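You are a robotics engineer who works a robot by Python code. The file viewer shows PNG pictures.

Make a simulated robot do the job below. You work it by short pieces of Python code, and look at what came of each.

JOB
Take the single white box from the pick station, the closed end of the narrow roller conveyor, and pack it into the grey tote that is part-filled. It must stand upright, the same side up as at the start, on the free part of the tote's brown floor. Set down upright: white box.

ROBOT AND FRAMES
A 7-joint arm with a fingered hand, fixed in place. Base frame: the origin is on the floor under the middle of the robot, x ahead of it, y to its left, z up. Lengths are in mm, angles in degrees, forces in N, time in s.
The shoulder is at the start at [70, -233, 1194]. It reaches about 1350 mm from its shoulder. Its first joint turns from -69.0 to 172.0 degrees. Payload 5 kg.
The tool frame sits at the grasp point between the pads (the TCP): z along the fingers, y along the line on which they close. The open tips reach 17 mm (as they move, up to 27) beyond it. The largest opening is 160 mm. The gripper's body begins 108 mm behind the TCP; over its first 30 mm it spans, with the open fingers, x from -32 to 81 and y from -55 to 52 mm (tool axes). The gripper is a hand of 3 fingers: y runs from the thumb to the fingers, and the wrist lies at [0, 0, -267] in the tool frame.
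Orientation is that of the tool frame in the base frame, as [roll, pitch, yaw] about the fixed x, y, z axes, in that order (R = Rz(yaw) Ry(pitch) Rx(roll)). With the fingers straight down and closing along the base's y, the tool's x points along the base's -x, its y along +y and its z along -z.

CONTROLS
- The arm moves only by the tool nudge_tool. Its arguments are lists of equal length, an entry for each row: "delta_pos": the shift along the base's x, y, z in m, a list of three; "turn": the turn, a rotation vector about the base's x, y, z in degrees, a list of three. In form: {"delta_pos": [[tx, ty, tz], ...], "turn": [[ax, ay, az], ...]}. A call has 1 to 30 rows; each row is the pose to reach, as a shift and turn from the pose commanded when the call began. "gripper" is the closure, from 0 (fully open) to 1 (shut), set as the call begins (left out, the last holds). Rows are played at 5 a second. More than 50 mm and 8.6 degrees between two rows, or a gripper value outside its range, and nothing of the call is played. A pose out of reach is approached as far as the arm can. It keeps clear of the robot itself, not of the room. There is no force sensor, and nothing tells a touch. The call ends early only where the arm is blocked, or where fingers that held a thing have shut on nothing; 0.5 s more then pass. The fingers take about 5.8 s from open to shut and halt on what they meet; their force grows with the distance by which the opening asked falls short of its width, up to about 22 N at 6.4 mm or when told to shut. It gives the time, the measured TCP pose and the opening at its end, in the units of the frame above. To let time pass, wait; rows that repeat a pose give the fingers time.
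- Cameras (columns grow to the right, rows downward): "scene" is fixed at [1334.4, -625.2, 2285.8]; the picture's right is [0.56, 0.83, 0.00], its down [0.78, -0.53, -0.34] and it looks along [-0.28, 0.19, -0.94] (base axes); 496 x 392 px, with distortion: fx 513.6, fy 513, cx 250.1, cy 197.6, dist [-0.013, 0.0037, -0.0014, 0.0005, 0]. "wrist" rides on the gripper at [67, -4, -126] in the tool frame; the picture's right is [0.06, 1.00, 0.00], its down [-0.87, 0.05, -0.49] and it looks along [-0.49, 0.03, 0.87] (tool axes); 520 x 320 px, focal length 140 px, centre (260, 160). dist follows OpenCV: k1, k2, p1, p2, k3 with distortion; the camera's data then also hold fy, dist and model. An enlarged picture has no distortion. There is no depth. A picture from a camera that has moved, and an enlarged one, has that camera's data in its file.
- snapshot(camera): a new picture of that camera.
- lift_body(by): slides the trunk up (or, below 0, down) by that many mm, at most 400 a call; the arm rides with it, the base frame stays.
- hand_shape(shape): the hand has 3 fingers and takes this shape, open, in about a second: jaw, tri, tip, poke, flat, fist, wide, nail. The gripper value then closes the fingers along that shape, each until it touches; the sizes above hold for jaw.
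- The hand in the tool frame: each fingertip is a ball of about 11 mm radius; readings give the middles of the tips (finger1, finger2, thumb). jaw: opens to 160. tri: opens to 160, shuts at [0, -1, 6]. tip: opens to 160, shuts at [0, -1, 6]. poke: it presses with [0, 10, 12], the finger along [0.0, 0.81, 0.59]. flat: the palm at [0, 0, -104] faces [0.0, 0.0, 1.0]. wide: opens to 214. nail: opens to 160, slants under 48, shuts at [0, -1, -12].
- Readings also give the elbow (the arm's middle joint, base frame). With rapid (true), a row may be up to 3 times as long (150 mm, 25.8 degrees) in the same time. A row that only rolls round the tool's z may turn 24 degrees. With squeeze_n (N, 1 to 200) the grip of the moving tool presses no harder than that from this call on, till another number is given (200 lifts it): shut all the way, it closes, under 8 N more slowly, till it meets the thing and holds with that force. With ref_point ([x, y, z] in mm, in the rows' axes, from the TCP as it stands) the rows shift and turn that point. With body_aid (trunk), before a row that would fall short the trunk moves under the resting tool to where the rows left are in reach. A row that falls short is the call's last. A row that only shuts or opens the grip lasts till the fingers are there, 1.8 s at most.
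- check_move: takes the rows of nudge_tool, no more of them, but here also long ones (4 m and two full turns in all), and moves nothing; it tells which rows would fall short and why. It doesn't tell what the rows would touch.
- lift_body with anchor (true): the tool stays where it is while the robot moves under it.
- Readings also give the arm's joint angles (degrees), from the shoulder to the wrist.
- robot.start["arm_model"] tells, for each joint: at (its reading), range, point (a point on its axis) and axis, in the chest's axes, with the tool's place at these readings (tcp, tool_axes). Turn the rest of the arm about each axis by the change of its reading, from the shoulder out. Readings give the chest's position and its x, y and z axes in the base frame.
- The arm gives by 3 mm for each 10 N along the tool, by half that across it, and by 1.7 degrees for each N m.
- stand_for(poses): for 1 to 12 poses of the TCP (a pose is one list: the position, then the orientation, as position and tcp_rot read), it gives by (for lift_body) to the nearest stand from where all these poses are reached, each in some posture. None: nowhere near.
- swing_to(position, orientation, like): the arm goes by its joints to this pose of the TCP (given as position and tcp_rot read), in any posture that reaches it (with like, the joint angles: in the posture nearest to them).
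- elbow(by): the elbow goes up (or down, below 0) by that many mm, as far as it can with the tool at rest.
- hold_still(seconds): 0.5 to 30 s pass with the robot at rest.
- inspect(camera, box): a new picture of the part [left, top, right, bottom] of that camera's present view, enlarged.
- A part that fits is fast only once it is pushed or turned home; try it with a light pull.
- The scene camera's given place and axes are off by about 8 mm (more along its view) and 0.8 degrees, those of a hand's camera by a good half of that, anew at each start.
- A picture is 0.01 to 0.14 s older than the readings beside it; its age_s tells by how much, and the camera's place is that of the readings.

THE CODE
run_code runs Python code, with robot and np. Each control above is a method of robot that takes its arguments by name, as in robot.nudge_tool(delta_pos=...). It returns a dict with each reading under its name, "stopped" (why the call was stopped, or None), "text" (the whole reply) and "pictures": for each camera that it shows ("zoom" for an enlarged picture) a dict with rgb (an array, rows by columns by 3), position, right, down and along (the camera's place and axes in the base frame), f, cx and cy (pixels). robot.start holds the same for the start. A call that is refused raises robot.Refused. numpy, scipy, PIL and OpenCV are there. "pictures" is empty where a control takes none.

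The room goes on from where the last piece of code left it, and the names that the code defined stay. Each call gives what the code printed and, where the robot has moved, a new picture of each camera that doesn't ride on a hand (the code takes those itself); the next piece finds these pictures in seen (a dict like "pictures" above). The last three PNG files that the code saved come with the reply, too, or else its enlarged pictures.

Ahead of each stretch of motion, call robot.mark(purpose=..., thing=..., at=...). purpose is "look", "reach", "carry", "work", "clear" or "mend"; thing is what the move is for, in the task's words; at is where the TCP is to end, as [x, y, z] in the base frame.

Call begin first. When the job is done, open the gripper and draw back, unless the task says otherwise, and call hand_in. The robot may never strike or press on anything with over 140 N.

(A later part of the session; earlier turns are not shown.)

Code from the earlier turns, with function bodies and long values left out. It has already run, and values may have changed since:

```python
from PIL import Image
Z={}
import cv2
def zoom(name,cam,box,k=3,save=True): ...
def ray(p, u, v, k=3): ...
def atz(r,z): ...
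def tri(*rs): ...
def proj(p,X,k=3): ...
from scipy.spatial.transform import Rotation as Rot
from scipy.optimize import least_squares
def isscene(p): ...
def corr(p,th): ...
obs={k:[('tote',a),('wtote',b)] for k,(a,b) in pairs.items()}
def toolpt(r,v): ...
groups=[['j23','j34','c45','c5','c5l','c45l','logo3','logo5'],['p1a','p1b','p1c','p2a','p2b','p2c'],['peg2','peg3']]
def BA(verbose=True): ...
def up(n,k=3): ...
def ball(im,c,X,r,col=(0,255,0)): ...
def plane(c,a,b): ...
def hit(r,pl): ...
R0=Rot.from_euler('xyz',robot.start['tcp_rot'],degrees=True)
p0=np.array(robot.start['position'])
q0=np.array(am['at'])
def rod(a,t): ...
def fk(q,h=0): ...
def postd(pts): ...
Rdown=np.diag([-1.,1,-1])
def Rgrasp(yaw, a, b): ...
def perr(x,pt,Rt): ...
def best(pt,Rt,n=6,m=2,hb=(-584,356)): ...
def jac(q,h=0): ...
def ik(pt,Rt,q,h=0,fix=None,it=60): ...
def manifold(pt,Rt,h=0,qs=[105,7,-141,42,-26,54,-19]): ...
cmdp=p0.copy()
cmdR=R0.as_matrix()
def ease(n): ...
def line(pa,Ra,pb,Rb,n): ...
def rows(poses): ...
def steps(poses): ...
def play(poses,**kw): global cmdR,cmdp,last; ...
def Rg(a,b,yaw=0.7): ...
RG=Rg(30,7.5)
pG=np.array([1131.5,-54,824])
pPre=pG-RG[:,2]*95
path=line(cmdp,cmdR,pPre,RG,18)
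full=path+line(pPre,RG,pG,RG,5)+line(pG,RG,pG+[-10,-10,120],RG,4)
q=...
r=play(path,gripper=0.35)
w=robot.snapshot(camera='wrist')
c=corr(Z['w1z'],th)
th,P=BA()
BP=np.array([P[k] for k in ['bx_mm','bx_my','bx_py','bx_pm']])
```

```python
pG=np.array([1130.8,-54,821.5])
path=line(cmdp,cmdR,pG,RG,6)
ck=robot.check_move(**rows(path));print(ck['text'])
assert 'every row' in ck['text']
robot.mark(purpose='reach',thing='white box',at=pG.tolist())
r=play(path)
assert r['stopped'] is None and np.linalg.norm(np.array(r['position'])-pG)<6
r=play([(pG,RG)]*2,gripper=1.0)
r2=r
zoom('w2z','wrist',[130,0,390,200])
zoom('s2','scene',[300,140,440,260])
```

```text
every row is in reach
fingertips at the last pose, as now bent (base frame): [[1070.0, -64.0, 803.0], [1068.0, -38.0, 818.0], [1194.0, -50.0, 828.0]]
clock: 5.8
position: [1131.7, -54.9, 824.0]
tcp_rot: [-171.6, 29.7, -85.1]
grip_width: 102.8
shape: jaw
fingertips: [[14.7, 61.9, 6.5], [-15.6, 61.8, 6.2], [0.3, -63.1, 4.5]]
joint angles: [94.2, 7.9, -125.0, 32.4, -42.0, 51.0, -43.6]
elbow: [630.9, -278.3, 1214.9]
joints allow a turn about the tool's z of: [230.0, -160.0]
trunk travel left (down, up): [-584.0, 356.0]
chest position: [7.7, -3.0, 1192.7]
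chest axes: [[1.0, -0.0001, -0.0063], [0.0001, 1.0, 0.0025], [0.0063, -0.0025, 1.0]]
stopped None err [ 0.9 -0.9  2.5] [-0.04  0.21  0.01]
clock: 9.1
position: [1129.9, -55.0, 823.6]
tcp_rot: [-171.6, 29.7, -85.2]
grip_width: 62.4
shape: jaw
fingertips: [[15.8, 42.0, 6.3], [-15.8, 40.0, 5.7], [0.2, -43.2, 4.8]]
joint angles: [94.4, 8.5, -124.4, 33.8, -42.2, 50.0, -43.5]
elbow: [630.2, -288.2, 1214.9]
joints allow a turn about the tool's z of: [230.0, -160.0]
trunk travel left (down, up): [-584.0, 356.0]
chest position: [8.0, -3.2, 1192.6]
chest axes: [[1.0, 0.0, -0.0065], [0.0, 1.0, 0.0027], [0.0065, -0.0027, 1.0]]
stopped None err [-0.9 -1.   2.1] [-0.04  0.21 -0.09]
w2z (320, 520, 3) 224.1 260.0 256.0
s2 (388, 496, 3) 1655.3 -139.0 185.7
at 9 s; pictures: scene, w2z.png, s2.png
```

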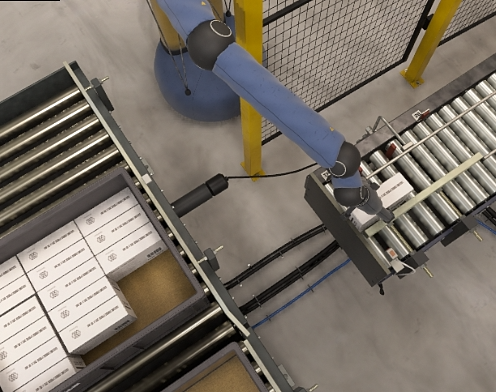

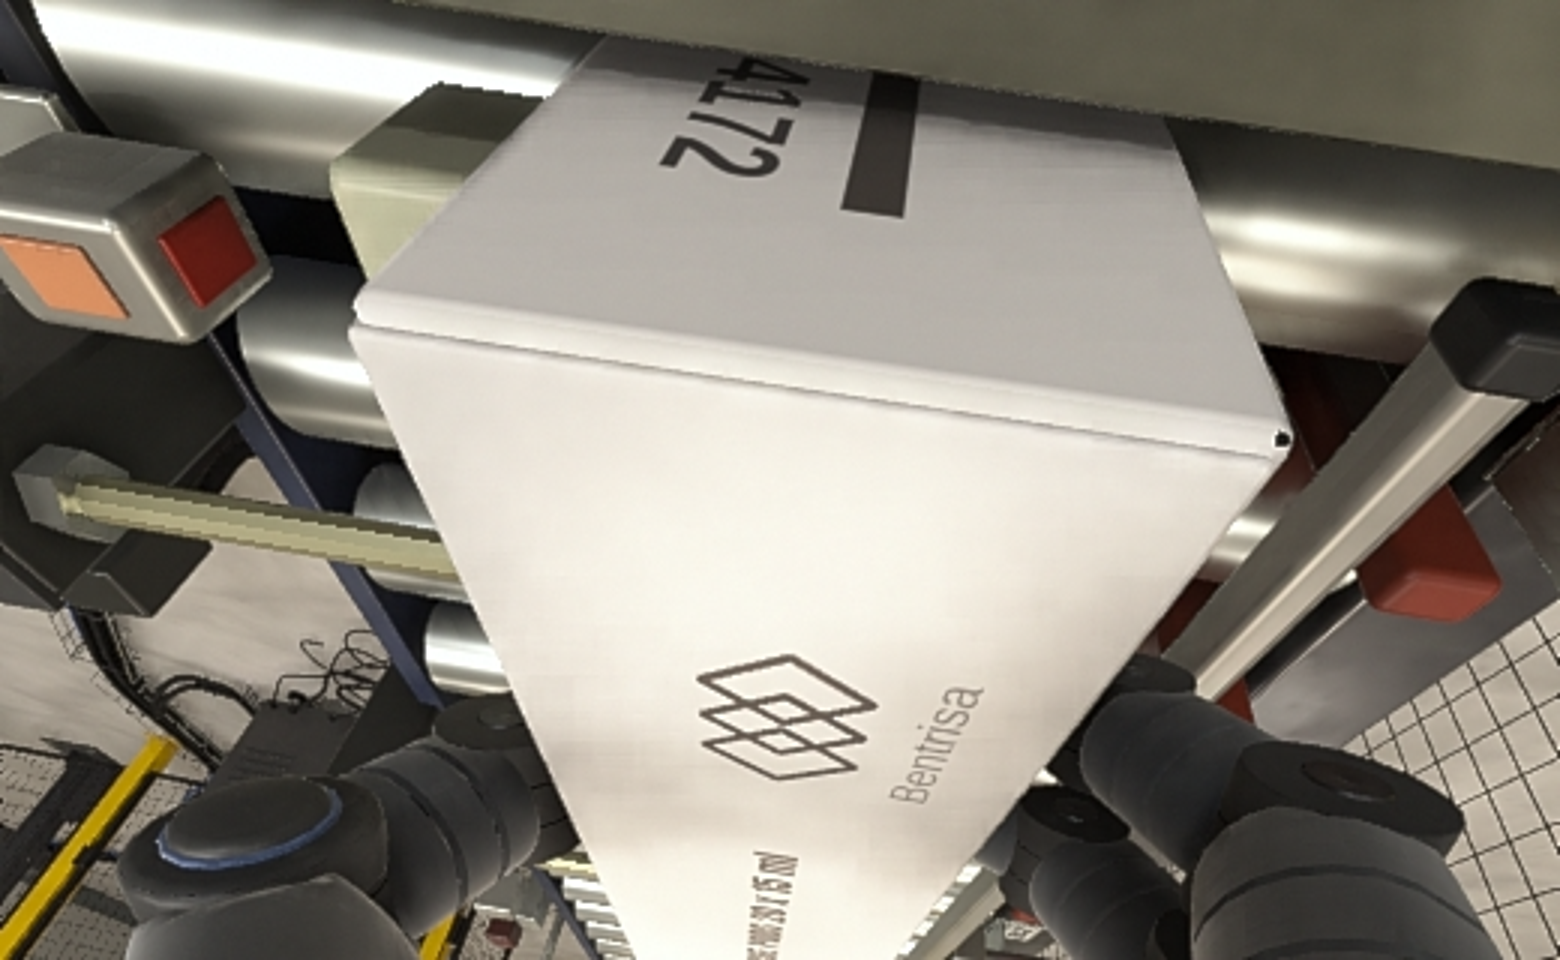

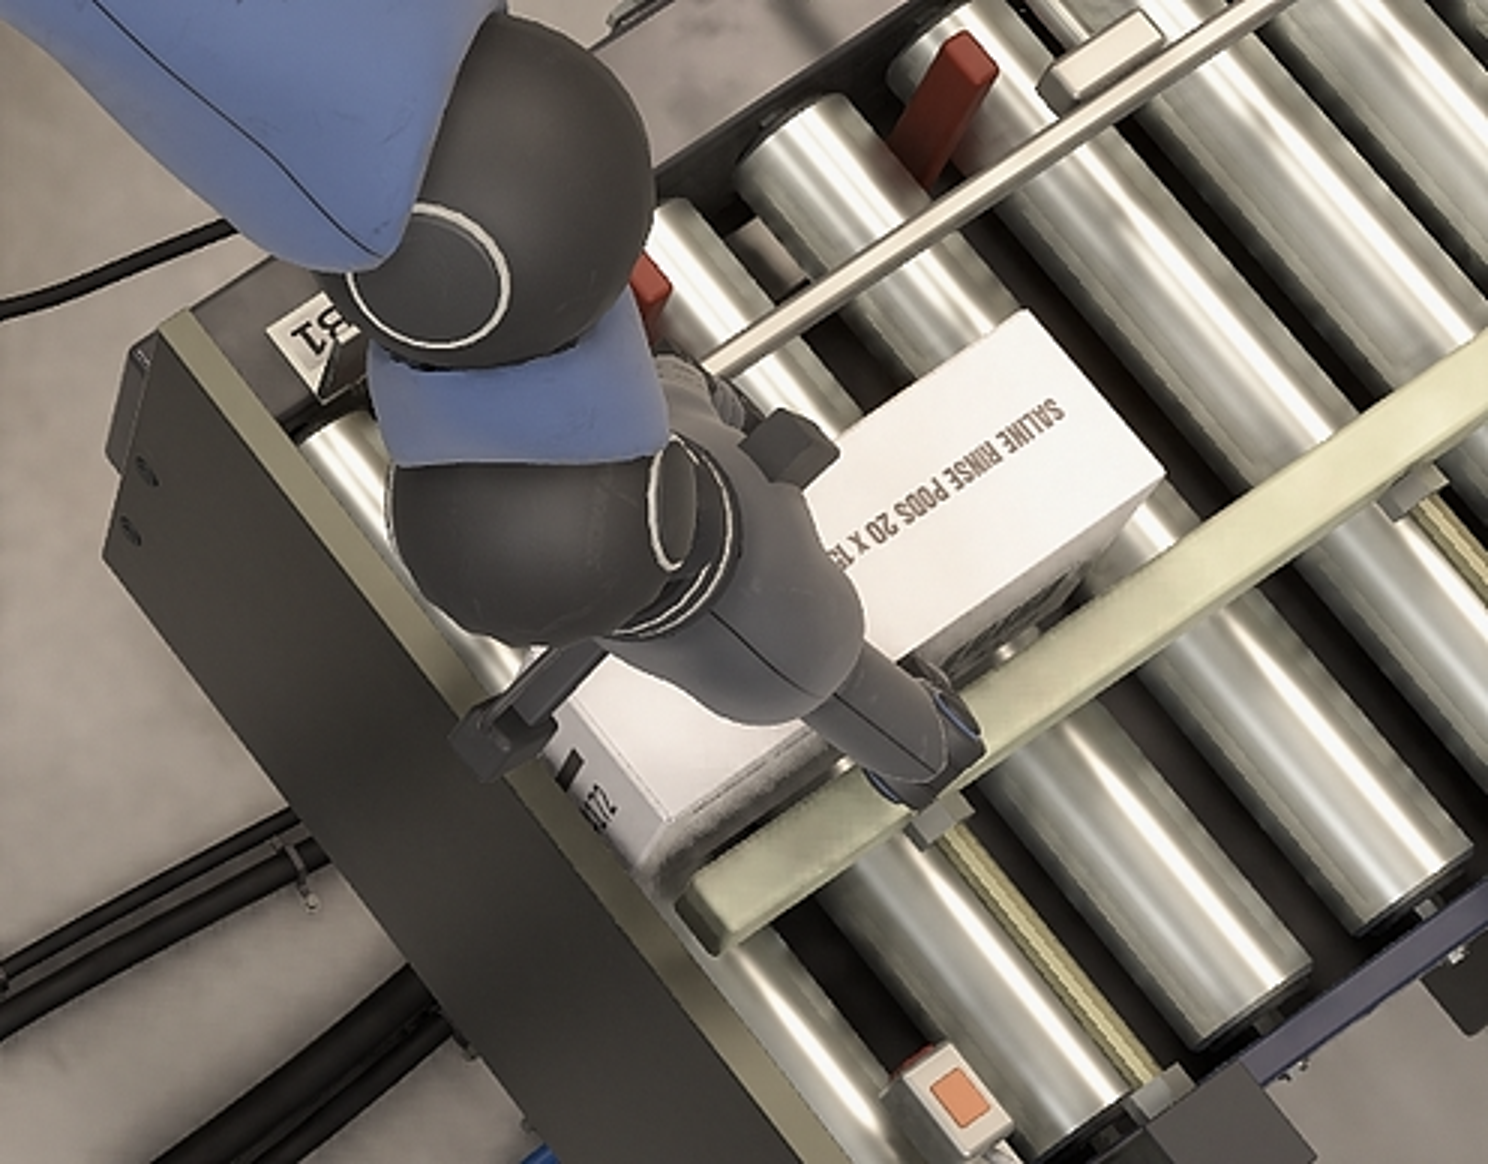

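```python
C={n:corr(Z[n],th) for n in Z}
pl=plane(C['w1z'],(255,18),(1425,200))
for q in [(0,402),(240,705),(595,1160)]: print('stop inner top',hit(ray(C['box'],*q),pl).round(1))
pl=plane(C['wgap'],(0,560),(790,586))
for q in [(325,1160),(700,912),(1045,675)]: print('far rim',hit(ray(C['gap'],*q),pl).round(1))
pL=pG+[-6,3,105]
lift=line(cmdp,cmdR,pL,RG,6)
RP=rod([0,0,1],np.radians(-90.5))@RG
pA=np.array([952,-760,985.])
full=lift+line(pL,RG,pA,RP,16)+line(pA,RP,pA-[0,0,245],RP,6)
ck=robot.check_move(**rows(full));print(ck['text'])
assert 'every row' in ck['text']
robot.mark(purpose='carry',thing='white box',at=[952,-760,744])
r3=play(lift)
zoom('w3z','wrist',[130,0,390,200])
zoom('s3','scene',[310,135,450,255])
Z['w3']=robot.snapshot(camera='wrist')['pictures']['wrist'];Image.fromarray(up('w3')).save('w3.png')
```

```text
stop inner top [1023.9 -156.9  819.1]
stop inner top [1101.6 -151.   803.1]
stop inner top [1218.  -148.3  795.3]
far rim [1062.9 -845.   864.8]
far rim [1063.5 -744.1  864.5]
far rim [1062.5 -647.9  865.3]
every row is in reach
fingertips at the last pose, as now bent (base frame): [[941.0, -719.0, 724.0], [967.0, -719.0, 739.0], [953.0, -802.0, 744.0]]
clock: 10.8
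position: [1125.5, -52.2, 928.4]
tcp_rot: [-171.5, 29.7, -85.2]
grip_width: 62.0
shape: jaw
fingertips: [[15.8, 42.0, 6.3], [-15.8, 40.0, 5.7], [0.2, -43.2, 4.8]]
joint angles: [101.4, 9.8, -124.0, 38.0, -46.3, 51.7, -42.4]
elbow: [622.3, -297.9, 1283.1]
joints allow a turn about the tool's z of: [240.0, -160.0]
trunk travel left (down, up): [-584.0, 356.0]
chest position: [8.1, -3.1, 1192.6]
chest axes: [[1.0, 0.0, -0.0066], [0.0, 1.0, 0.0026], [0.0066, -0.0026, 1.0]]
stopped None err [ 0.7 -1.2  1.9] [-0.03  0.12 -0.14]
w3z (320, 520, 3) 224.1 260.0 256.0
s3 (388, 496, 3) 1656.4 -171.6 201.8
at 11 s; pictures: scene, w3z.png, s3.png, w3.png
```

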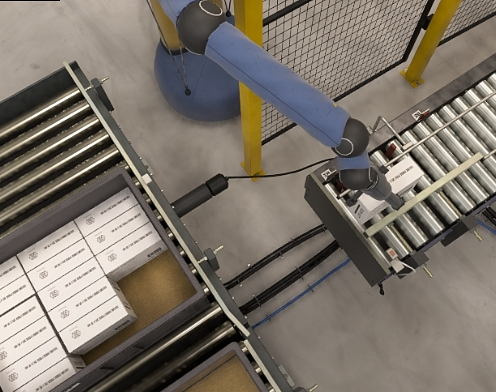

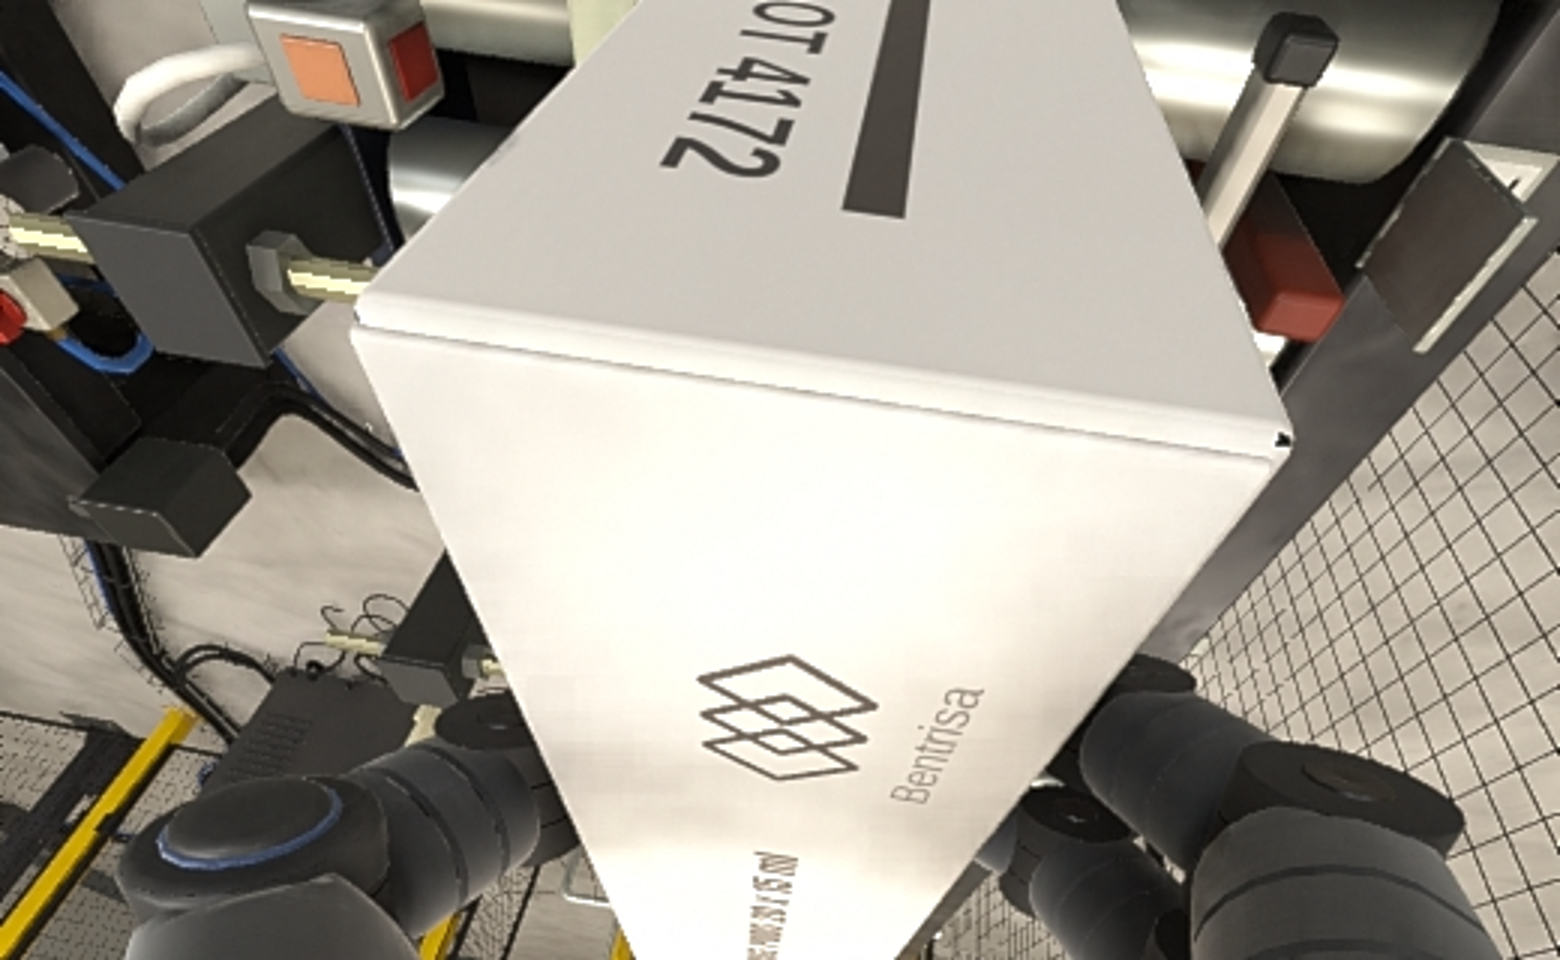

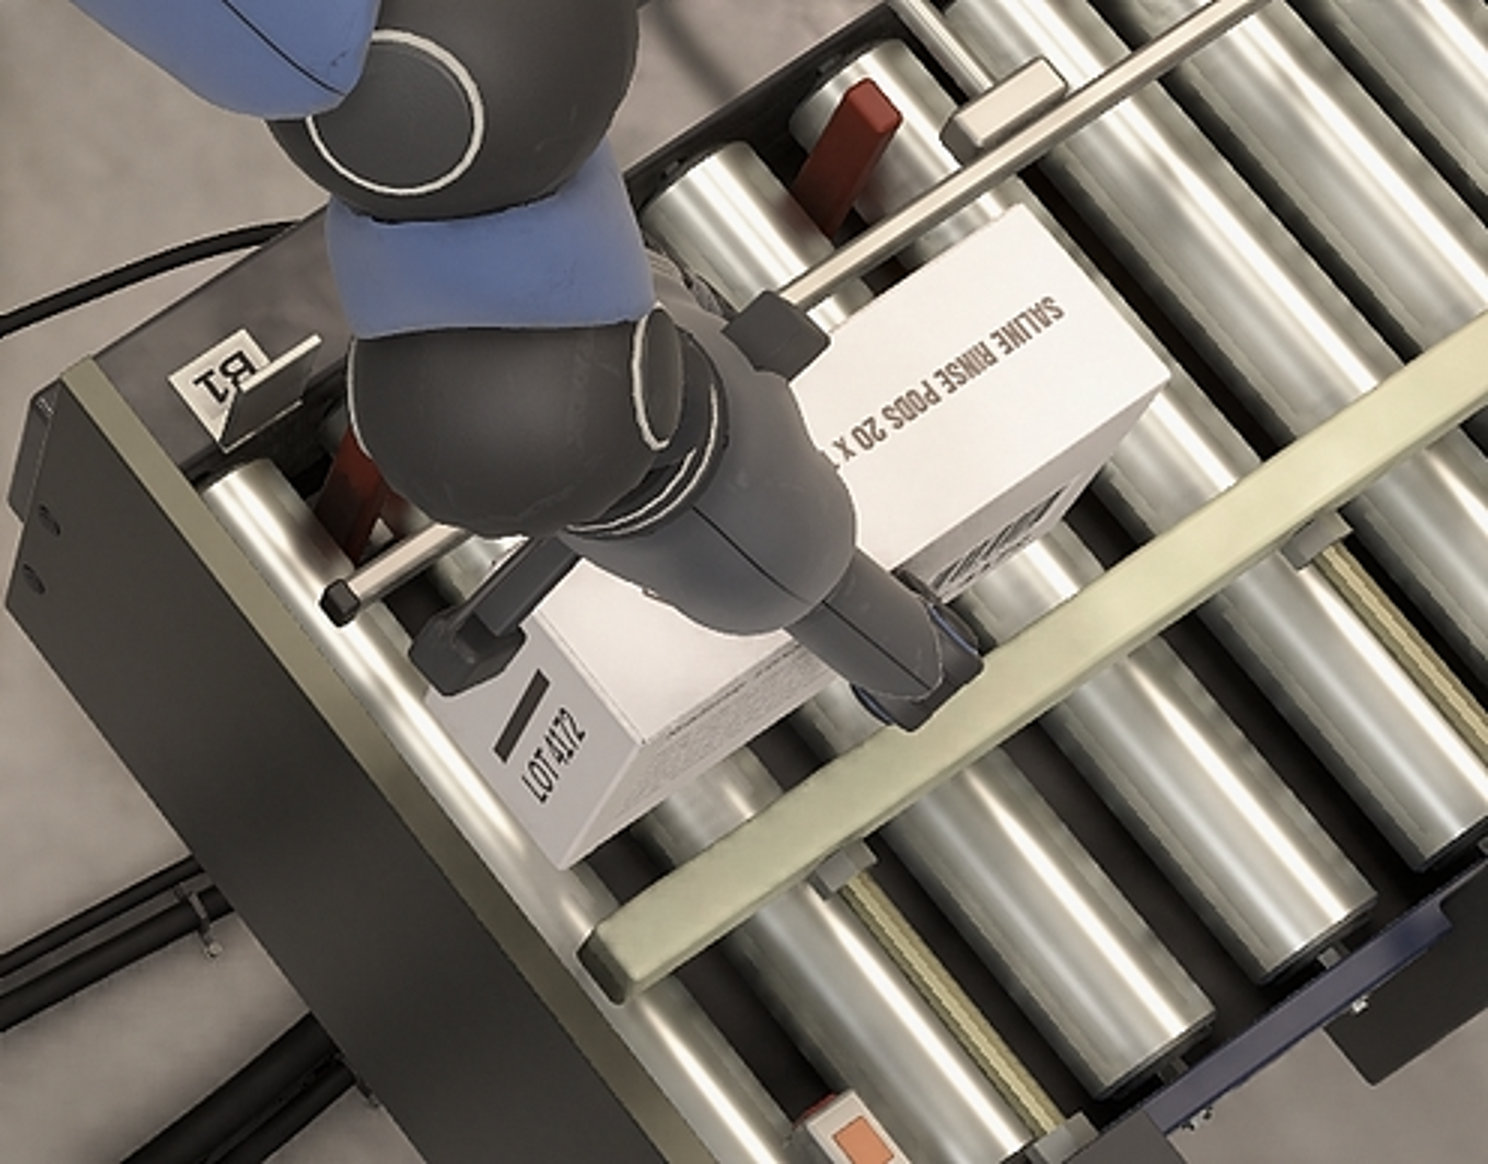

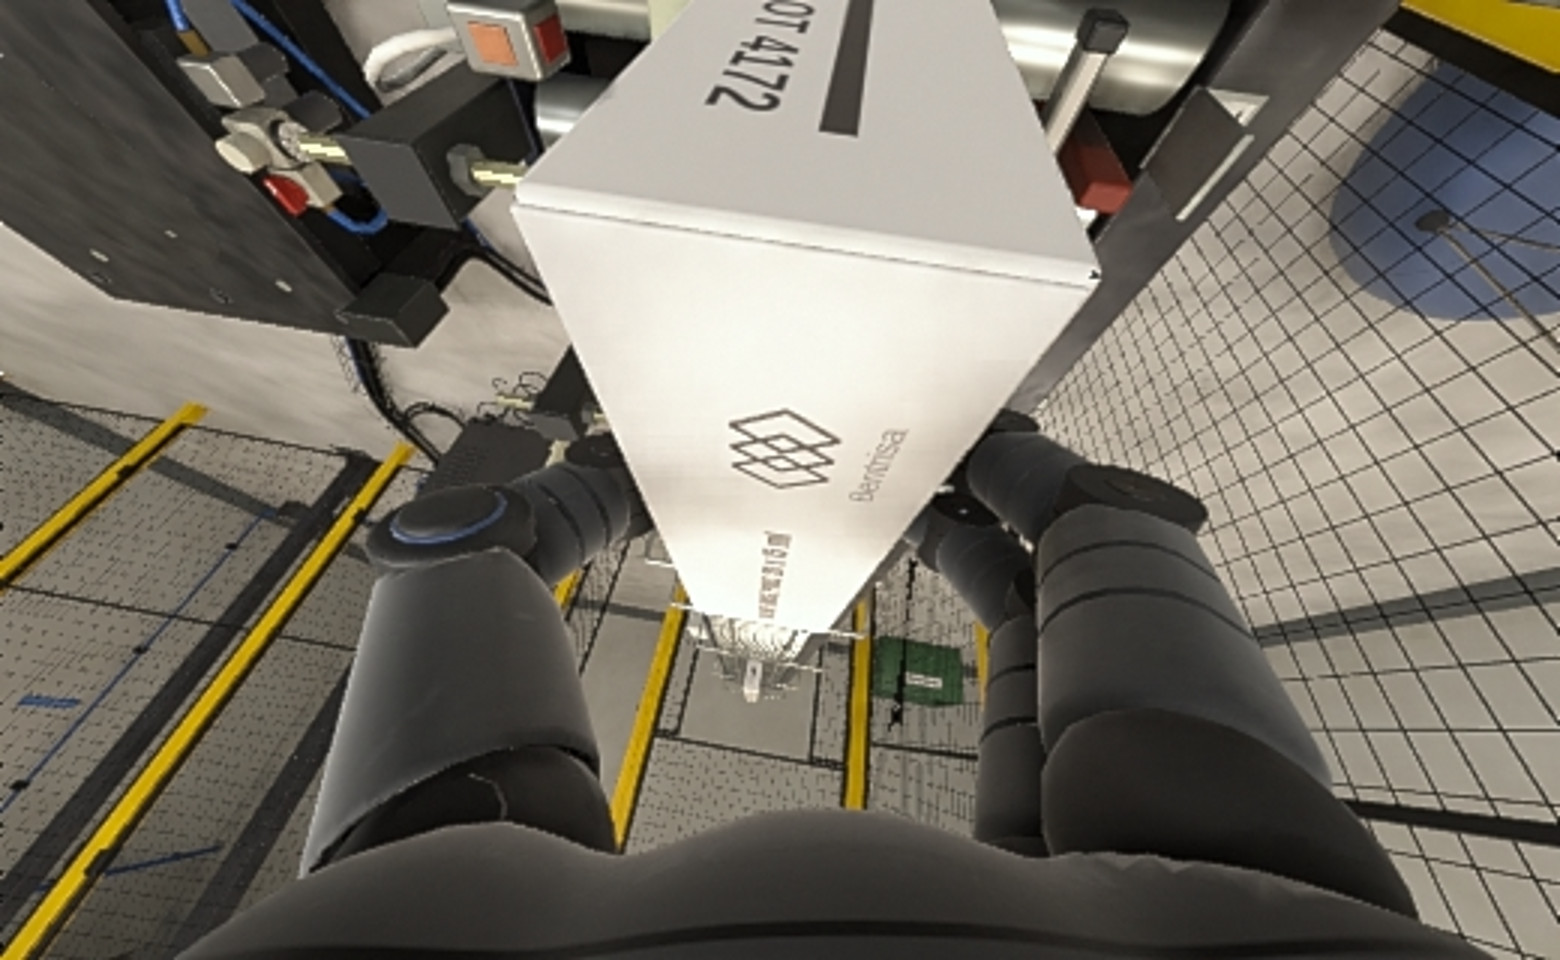

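```python
hw,hl=33.2,96.0
def RT(r): return Rot.from_euler('xyz',r['tcp_rot'],degrees=True).as_matrix()
def fitbox(ob,c0,yaw0,Hfix=None):
    def res(x):
        R=Rot.from_rotvec(np.radians(x[3:6])).as_matrix()@rod([0,0,1],np.radians(yaw0));r=[]
        for n,uv,(a,b,c),s in ob: r+=list((proj(corr(Z[n],th),x[:3]+R@np.array([a*hw,b*hl,-c*x[6]]))-uv)/s)
        r.append((x[6]-(Hfix or 121))/(0.1 if Hfix else 3))
        return np.array(r)
    s=least_squares(res,np.r_[c0,0,0,0,121]);print('fit',s.x.round(2),'res',s.fun.round(1))
    return s.x[:3],Rot.from_rotvec(np.radians(s.x[3:6])).as_matrix()@rod([0,0,1],np.radians(yaw0)),s.x[6]
logo=(-1/hw,-54.9/hl,0)
ob=[('s3',(1021,204),(-1,1,0),2),('s3',(1170,376),(1,1,0),2),('s3',(642,744),(1,-1,0),2),('s3',(564,868),(1,-1,1),2),('s3',(424,700),(-1,-1,1),3),('s3',(1060,524),(1,1,1),3),
('w3z',(1284,440),(-1,-1,0),8),('w3z',(353,318),(1,-1,0),8),('w3z',(783,726),logo,4),('w3',(686,615),(1,1,0),4),('w3',(829,632),(-1,1,0),4)]
cb,Rb,H=fitbox(ob,[1125,-50,958],0)
cT=RT(r3).T@(cb-r3['position']);RbT=RT(r3).T@Rb;print(cT,cb-r3['position'])
for n in ('w3z','s3'):
    im=up(n);c=corr(Z[n],th)
    V={k:proj(c,cb+Rb@np.array([k[0]*hw,k[1]*hl,-k[2]*H])) for k in [(a,b,d) for a in(-1,1) for b in(-1,1) for d in(0,1)]}
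    for a in V:
        for b in V:
            if sum(x!=y for x,y in zip(a,b))==1: cv2.line(im,tuple(int(v) for v in V[a]),tuple(int(v) for v in V[b]),(255,0,0),1)
    Image.fromarray(im).save(n+'_o.png')
```

```text
fit [ 1.12495e+03 -4.80800e+01  9.58250e+02 -1.80000e-01 -1.15000e+00
  6.00000e-02  1.20530e+02] res [-0.1 -1.8  1.8 -0.4  0.  -2.3  0.  -0.   1.1 -1.3 -0.7  1.3  0.3  0.3
 -2.1 -1.2 -0.2 -2.3  2.2 -1.3 -0.9 -0.6 -0.2]
[-18.39503702  -3.32793183 -23.64027753] [-0.54948549  4.1191339  29.85039431]
at 11 s; pictures: w3z_o.png, s3_o.png
```

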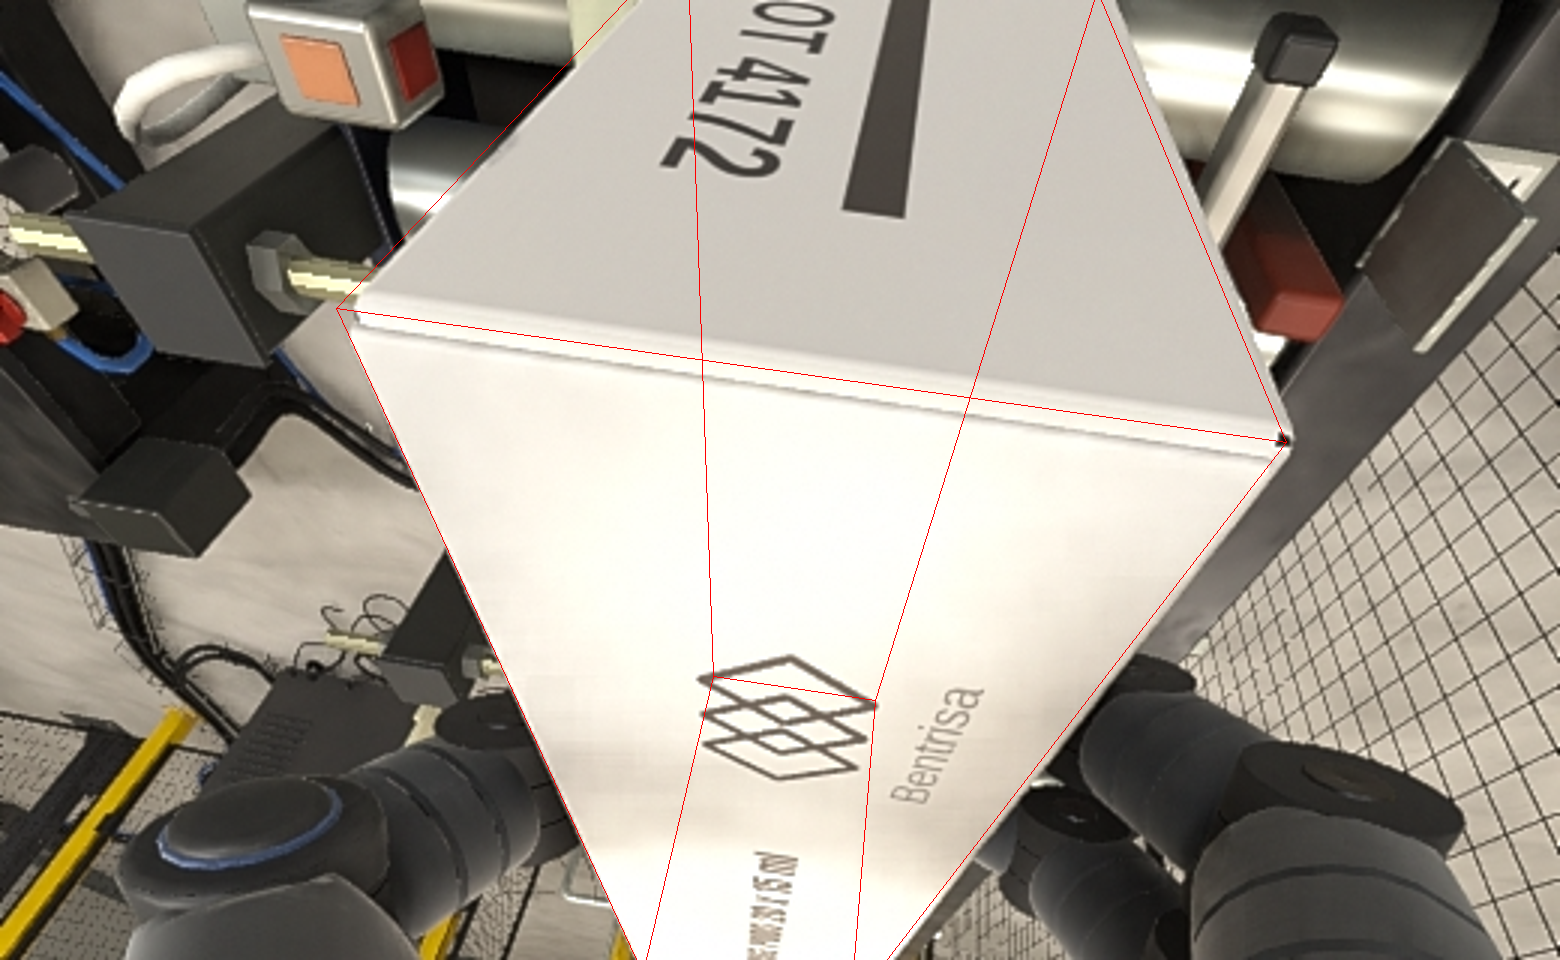

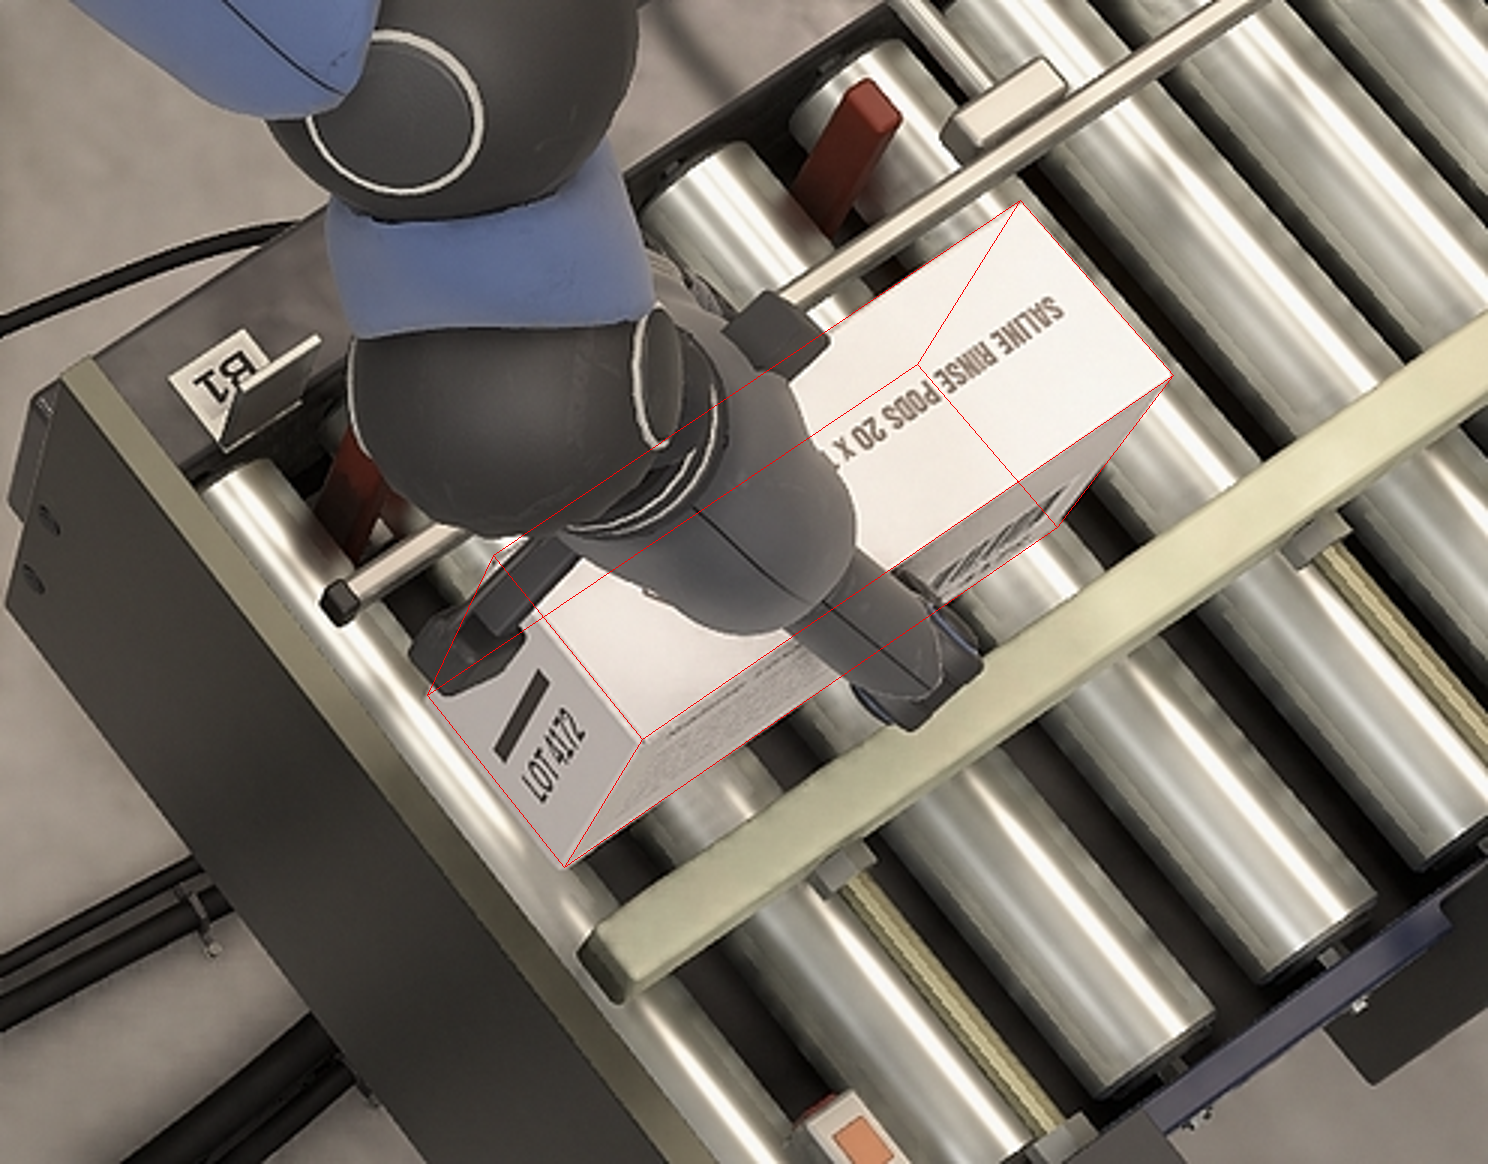

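```python
print('wall foot',atz(ray(C['wgap'],870,197),652.4),'6th box',atz(ray(C['wgap'],356,353),773.5))
RP=rod([0,0,1],np.radians(-90.0))@RbT.T
cP=np.array([955.5,-755,773.3])
pP=cP-RP@cT;print(pP)
pA=np.array([pP[0],pP[1],978.])
n=24
path=line(cmdp,cmdR,pA,RP,n)
sm=lambda t:(lambda u:u*u*(3-2*u))(np.clip(t,0,1))
for i,(p,R) in enumerate(path):
    t=(i+1)/n;p[2]=cmdp[2]+(995-cmdp[2])*sm(t/0.5)+(pA[2]-995)*sm((t-0.7)/0.3)
print(steps(path))
ck=robot.check_move(**rows(path+line(pA,RP,pP,RP,6)));print(ck['text'])
assert 'every row' in ck['text']
robot.mark(purpose='carry',thing='white box',at=pP.round(1).tolist())
r4=play(path)
zoom('w4z','wrist',[130,0,390,200])
zoom('s4','scene',[70,215,220,345])
Z['w4']=robot.snapshot(camera='wrist')['pictures']['wrist'];Image.fromarray(up('w4')).save('w4.png')
```

```text
wall foot [1056.74796153 -943.97383704  652.4       ] 6th box [ 1058.3056297  -1046.32492544   773.5       ]
[ 951.47665229 -754.94329372  743.43154345]
(np.float64(45.22563974780258), np.float64(5.6249397785930535))
every row is in reach
fingertips at the last pose, as now bent (base frame): [[940.0, -714.0, 728.0], [966.0, -714.0, 744.0], [953.0, -797.0, 747.0]]
clock: 16.6
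position: [949.2, -754.0, 981.9]
tcp_rot: [-172.6, 29.9, -175.7]
grip_width: 62.0
shape: jaw
fingertips: [[15.8, 42.0, 6.3], [-15.8, 40.0, 5.7], [0.2, -43.2, 4.8]]
joint angles: [113.5, 63.2, -114.7, 71.6, -60.5, 0.7, 6.8]
elbow: [336.6, -716.9, 1288.5]
joints allow a turn about the tool's z of: [170.0, -190.0]
trunk travel left (down, up): [-584.0, 356.0]
chest position: [5.1, -7.5, 1194.1]
chest axes: [[1.0, 0.0, -0.0045], [0.0, 1.0, 0.0065], [0.0045, -0.0065, 1.0]]
stopped None err [-2.3  0.9  3.9] [-0.19  0.06  0.11]
w4z (320, 520, 3) 224.1 260.0 256.0
s4 (388, 496, 3) 1522.8 560.5 -51.8
at 17 s; pictures: scene, w4z.png, s4.png, w4.png
```

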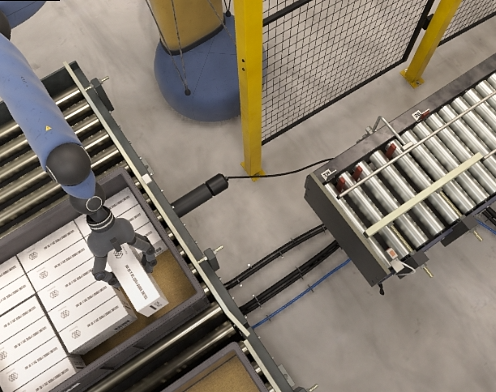

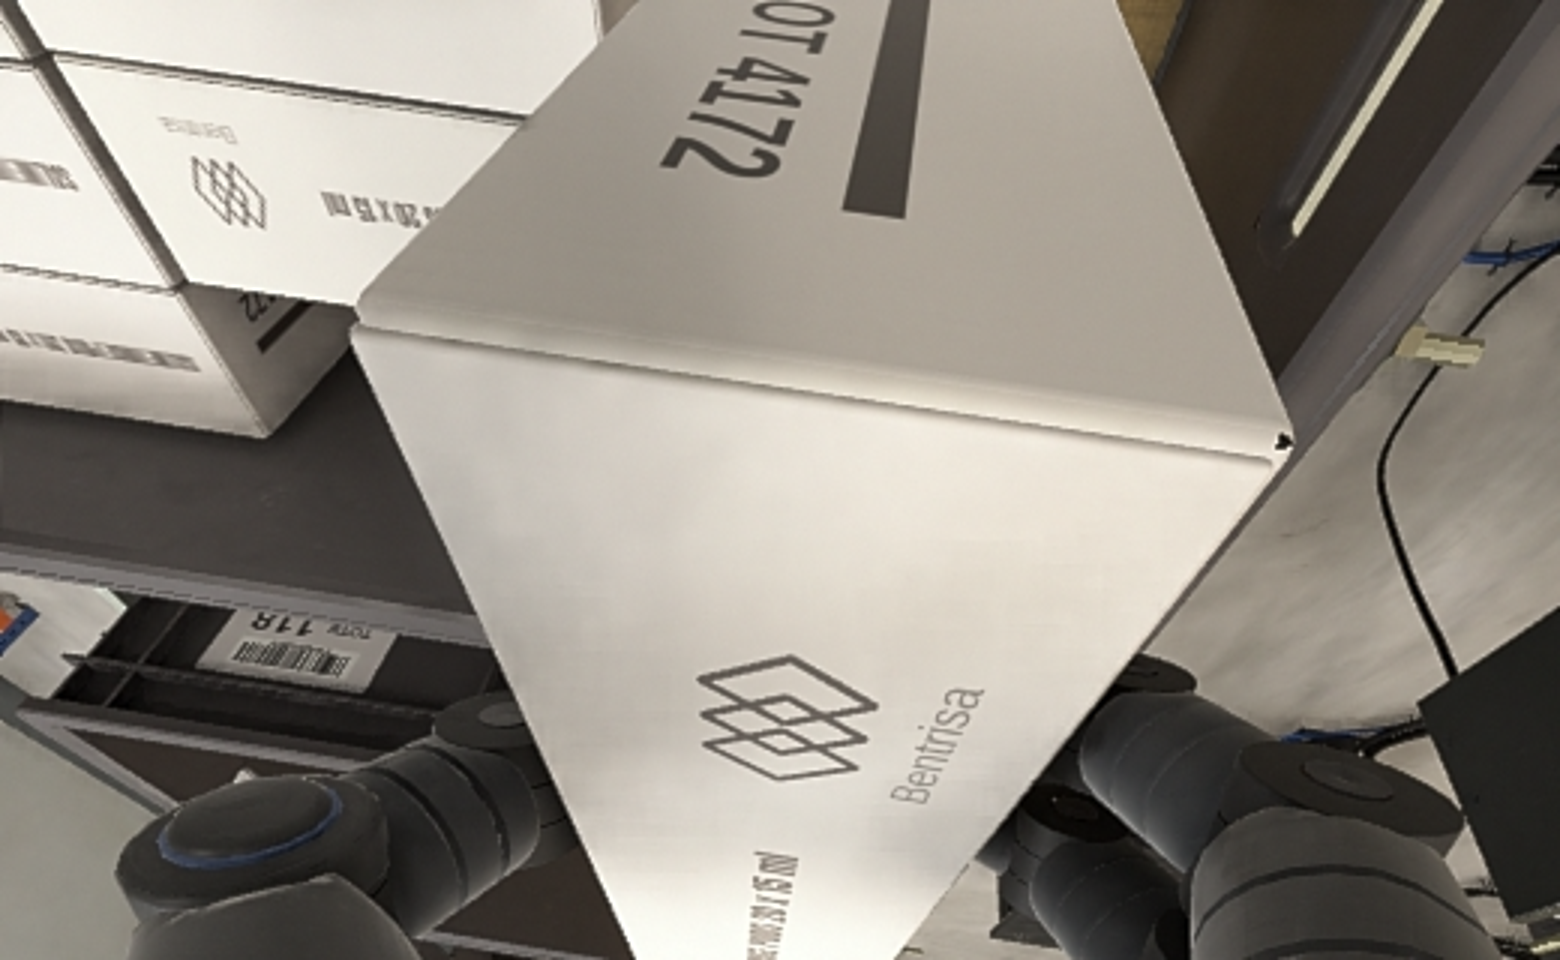

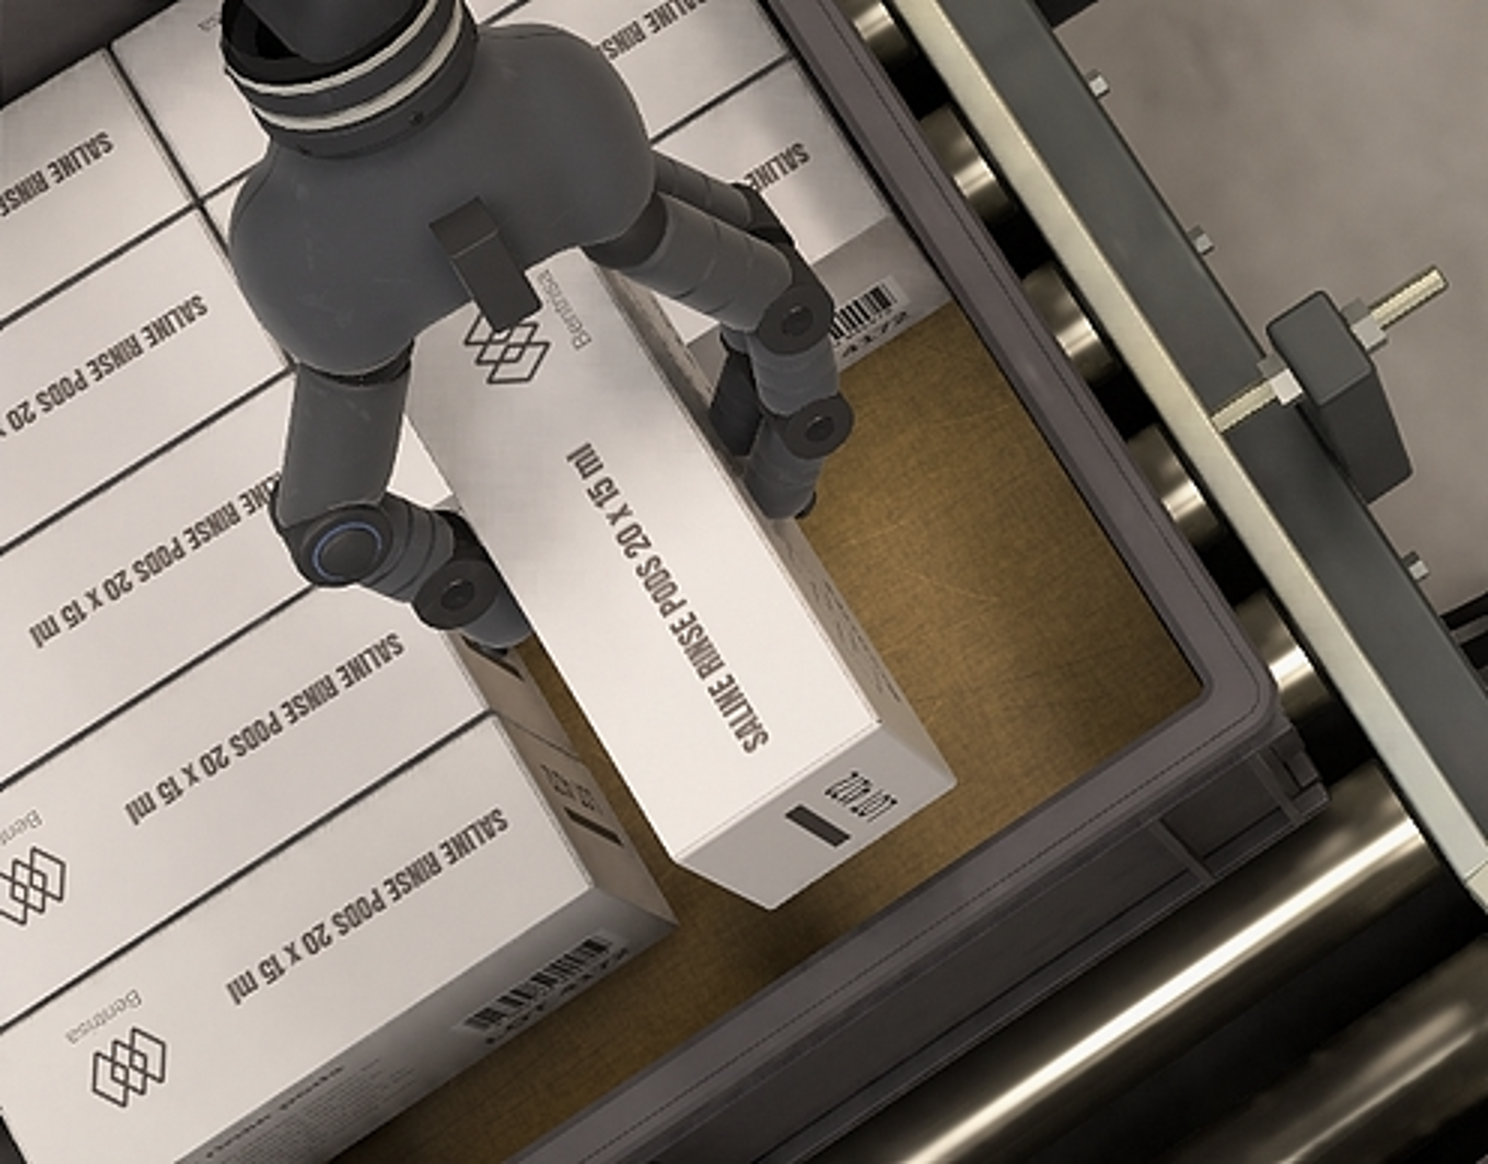

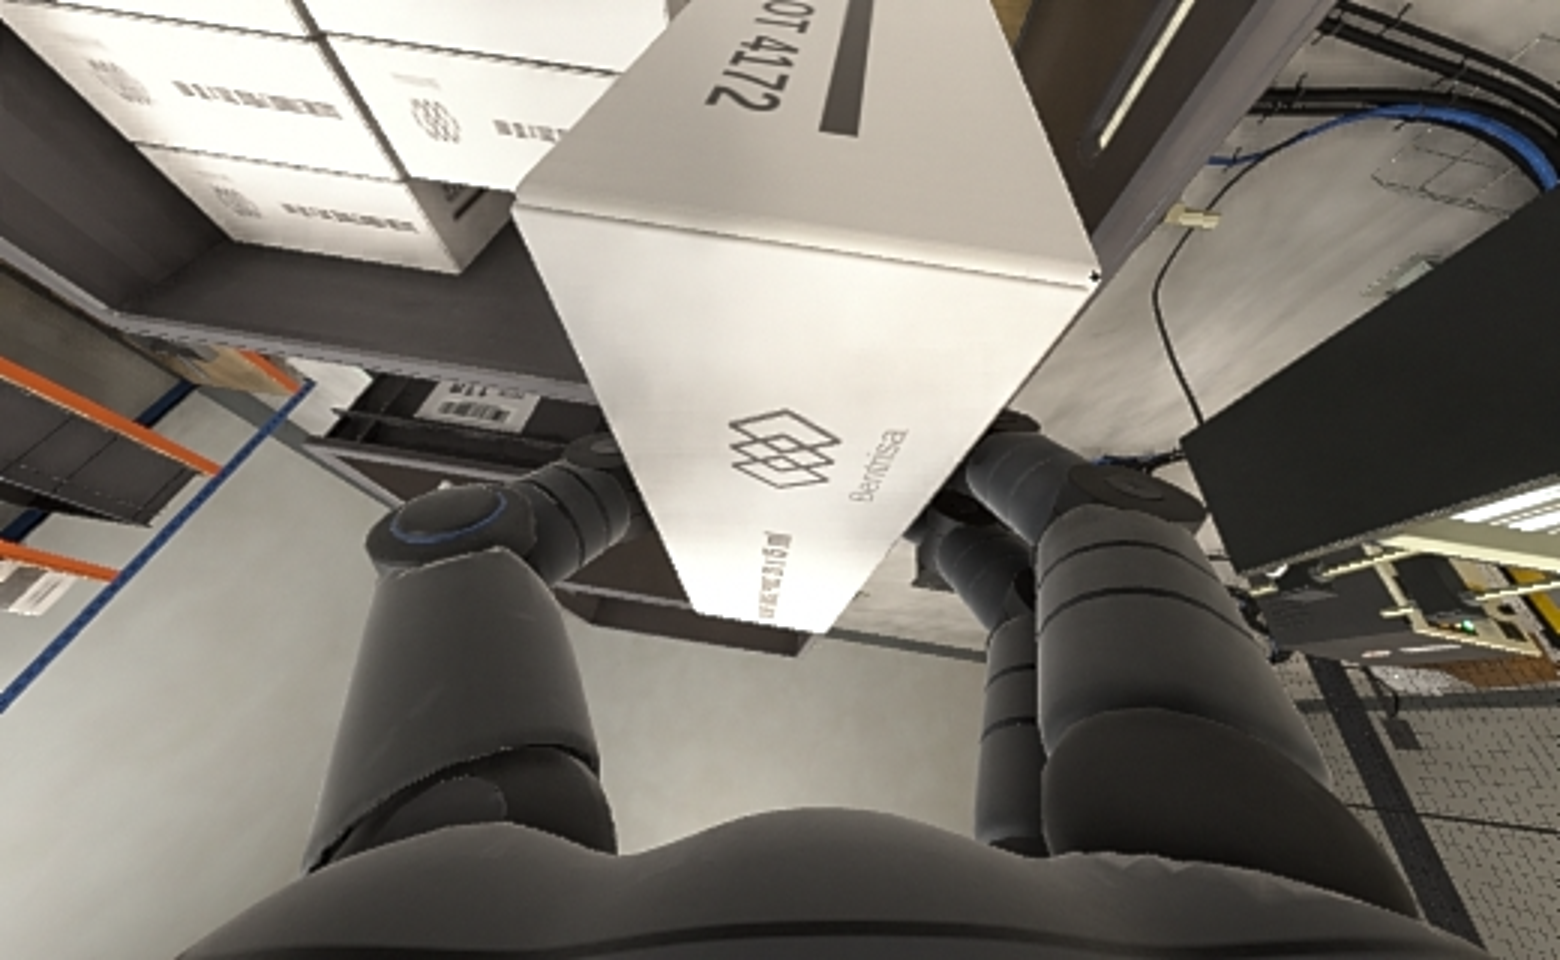

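```python
print('pred',np.array(r4['position'])+RT(r4)@cT)
ob=[('s4',(884,722),(-1,1,0),2),('s4',(676,860),(1,1,0),2),('s4',(957,781),(-1,1,1),2),('s4',(771,910),(1,1,1),2),('s4',(506,344),logo,4),
('w4z',(1286,441),(-1,-1,0),8),('w4z',(340,310),(1,-1,0),8),('w4z',(784,726),logo,4),('w4',(693,612),(1,1,0),3),('w4',(824,632),(-1,1,0),3)]
cb4,Rb4,H=fitbox(ob,[953,-754,1011],-90)
c=corr(Z['w4z'],th)
for k in ('c5l','c45l','stud'): print(k,proj(c,P[k]).round())
print('6th',atz(ray(c,266,438),773.5),'c5l',atz(ray(c,187,282),773.5))
pl=plane(c,(0,540),(470,610))
for q in [(325,1160),(700,912),(1045,675)]: print('far rim',hit(ray(C['gap'],*q),pl).round(1))
zoom('w4rim','wrist',[120,60,210,150])
```

```text
pred [ 953.25445868 -753.95131519 1011.76426349]
fit [ 9.52180e+02 -7.55060e+02  1.01308e+03  2.90000e-01 -2.40000e-01
  4.20000e-01  1.20540e+02] res [-0.   0.2  0.2  1.1  1.   0.3 -0.8  0.   1.3  0.7  1.3  0.4 -1.3 -0.3
 -0.4 -1.   1.1  0.3  1.1  0.8 -0.2]
c5l [185. 279.]
c45l [48. 49.]
stud [1469.  350.]
6th [ 1060.06231742 -1046.57022433   773.5       ] c5l [  987.47805595 -1036.79534498   773.5       ]
far rim [1062.7 -845.2  863.7]
far rim [1063.2 -744.3  862.9]
far rim [1062.1 -647.9  863.4]
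w4rim (320, 520, 3) 498.0 597.8 355.6
at 17 s; pictures: w4rim.png
```

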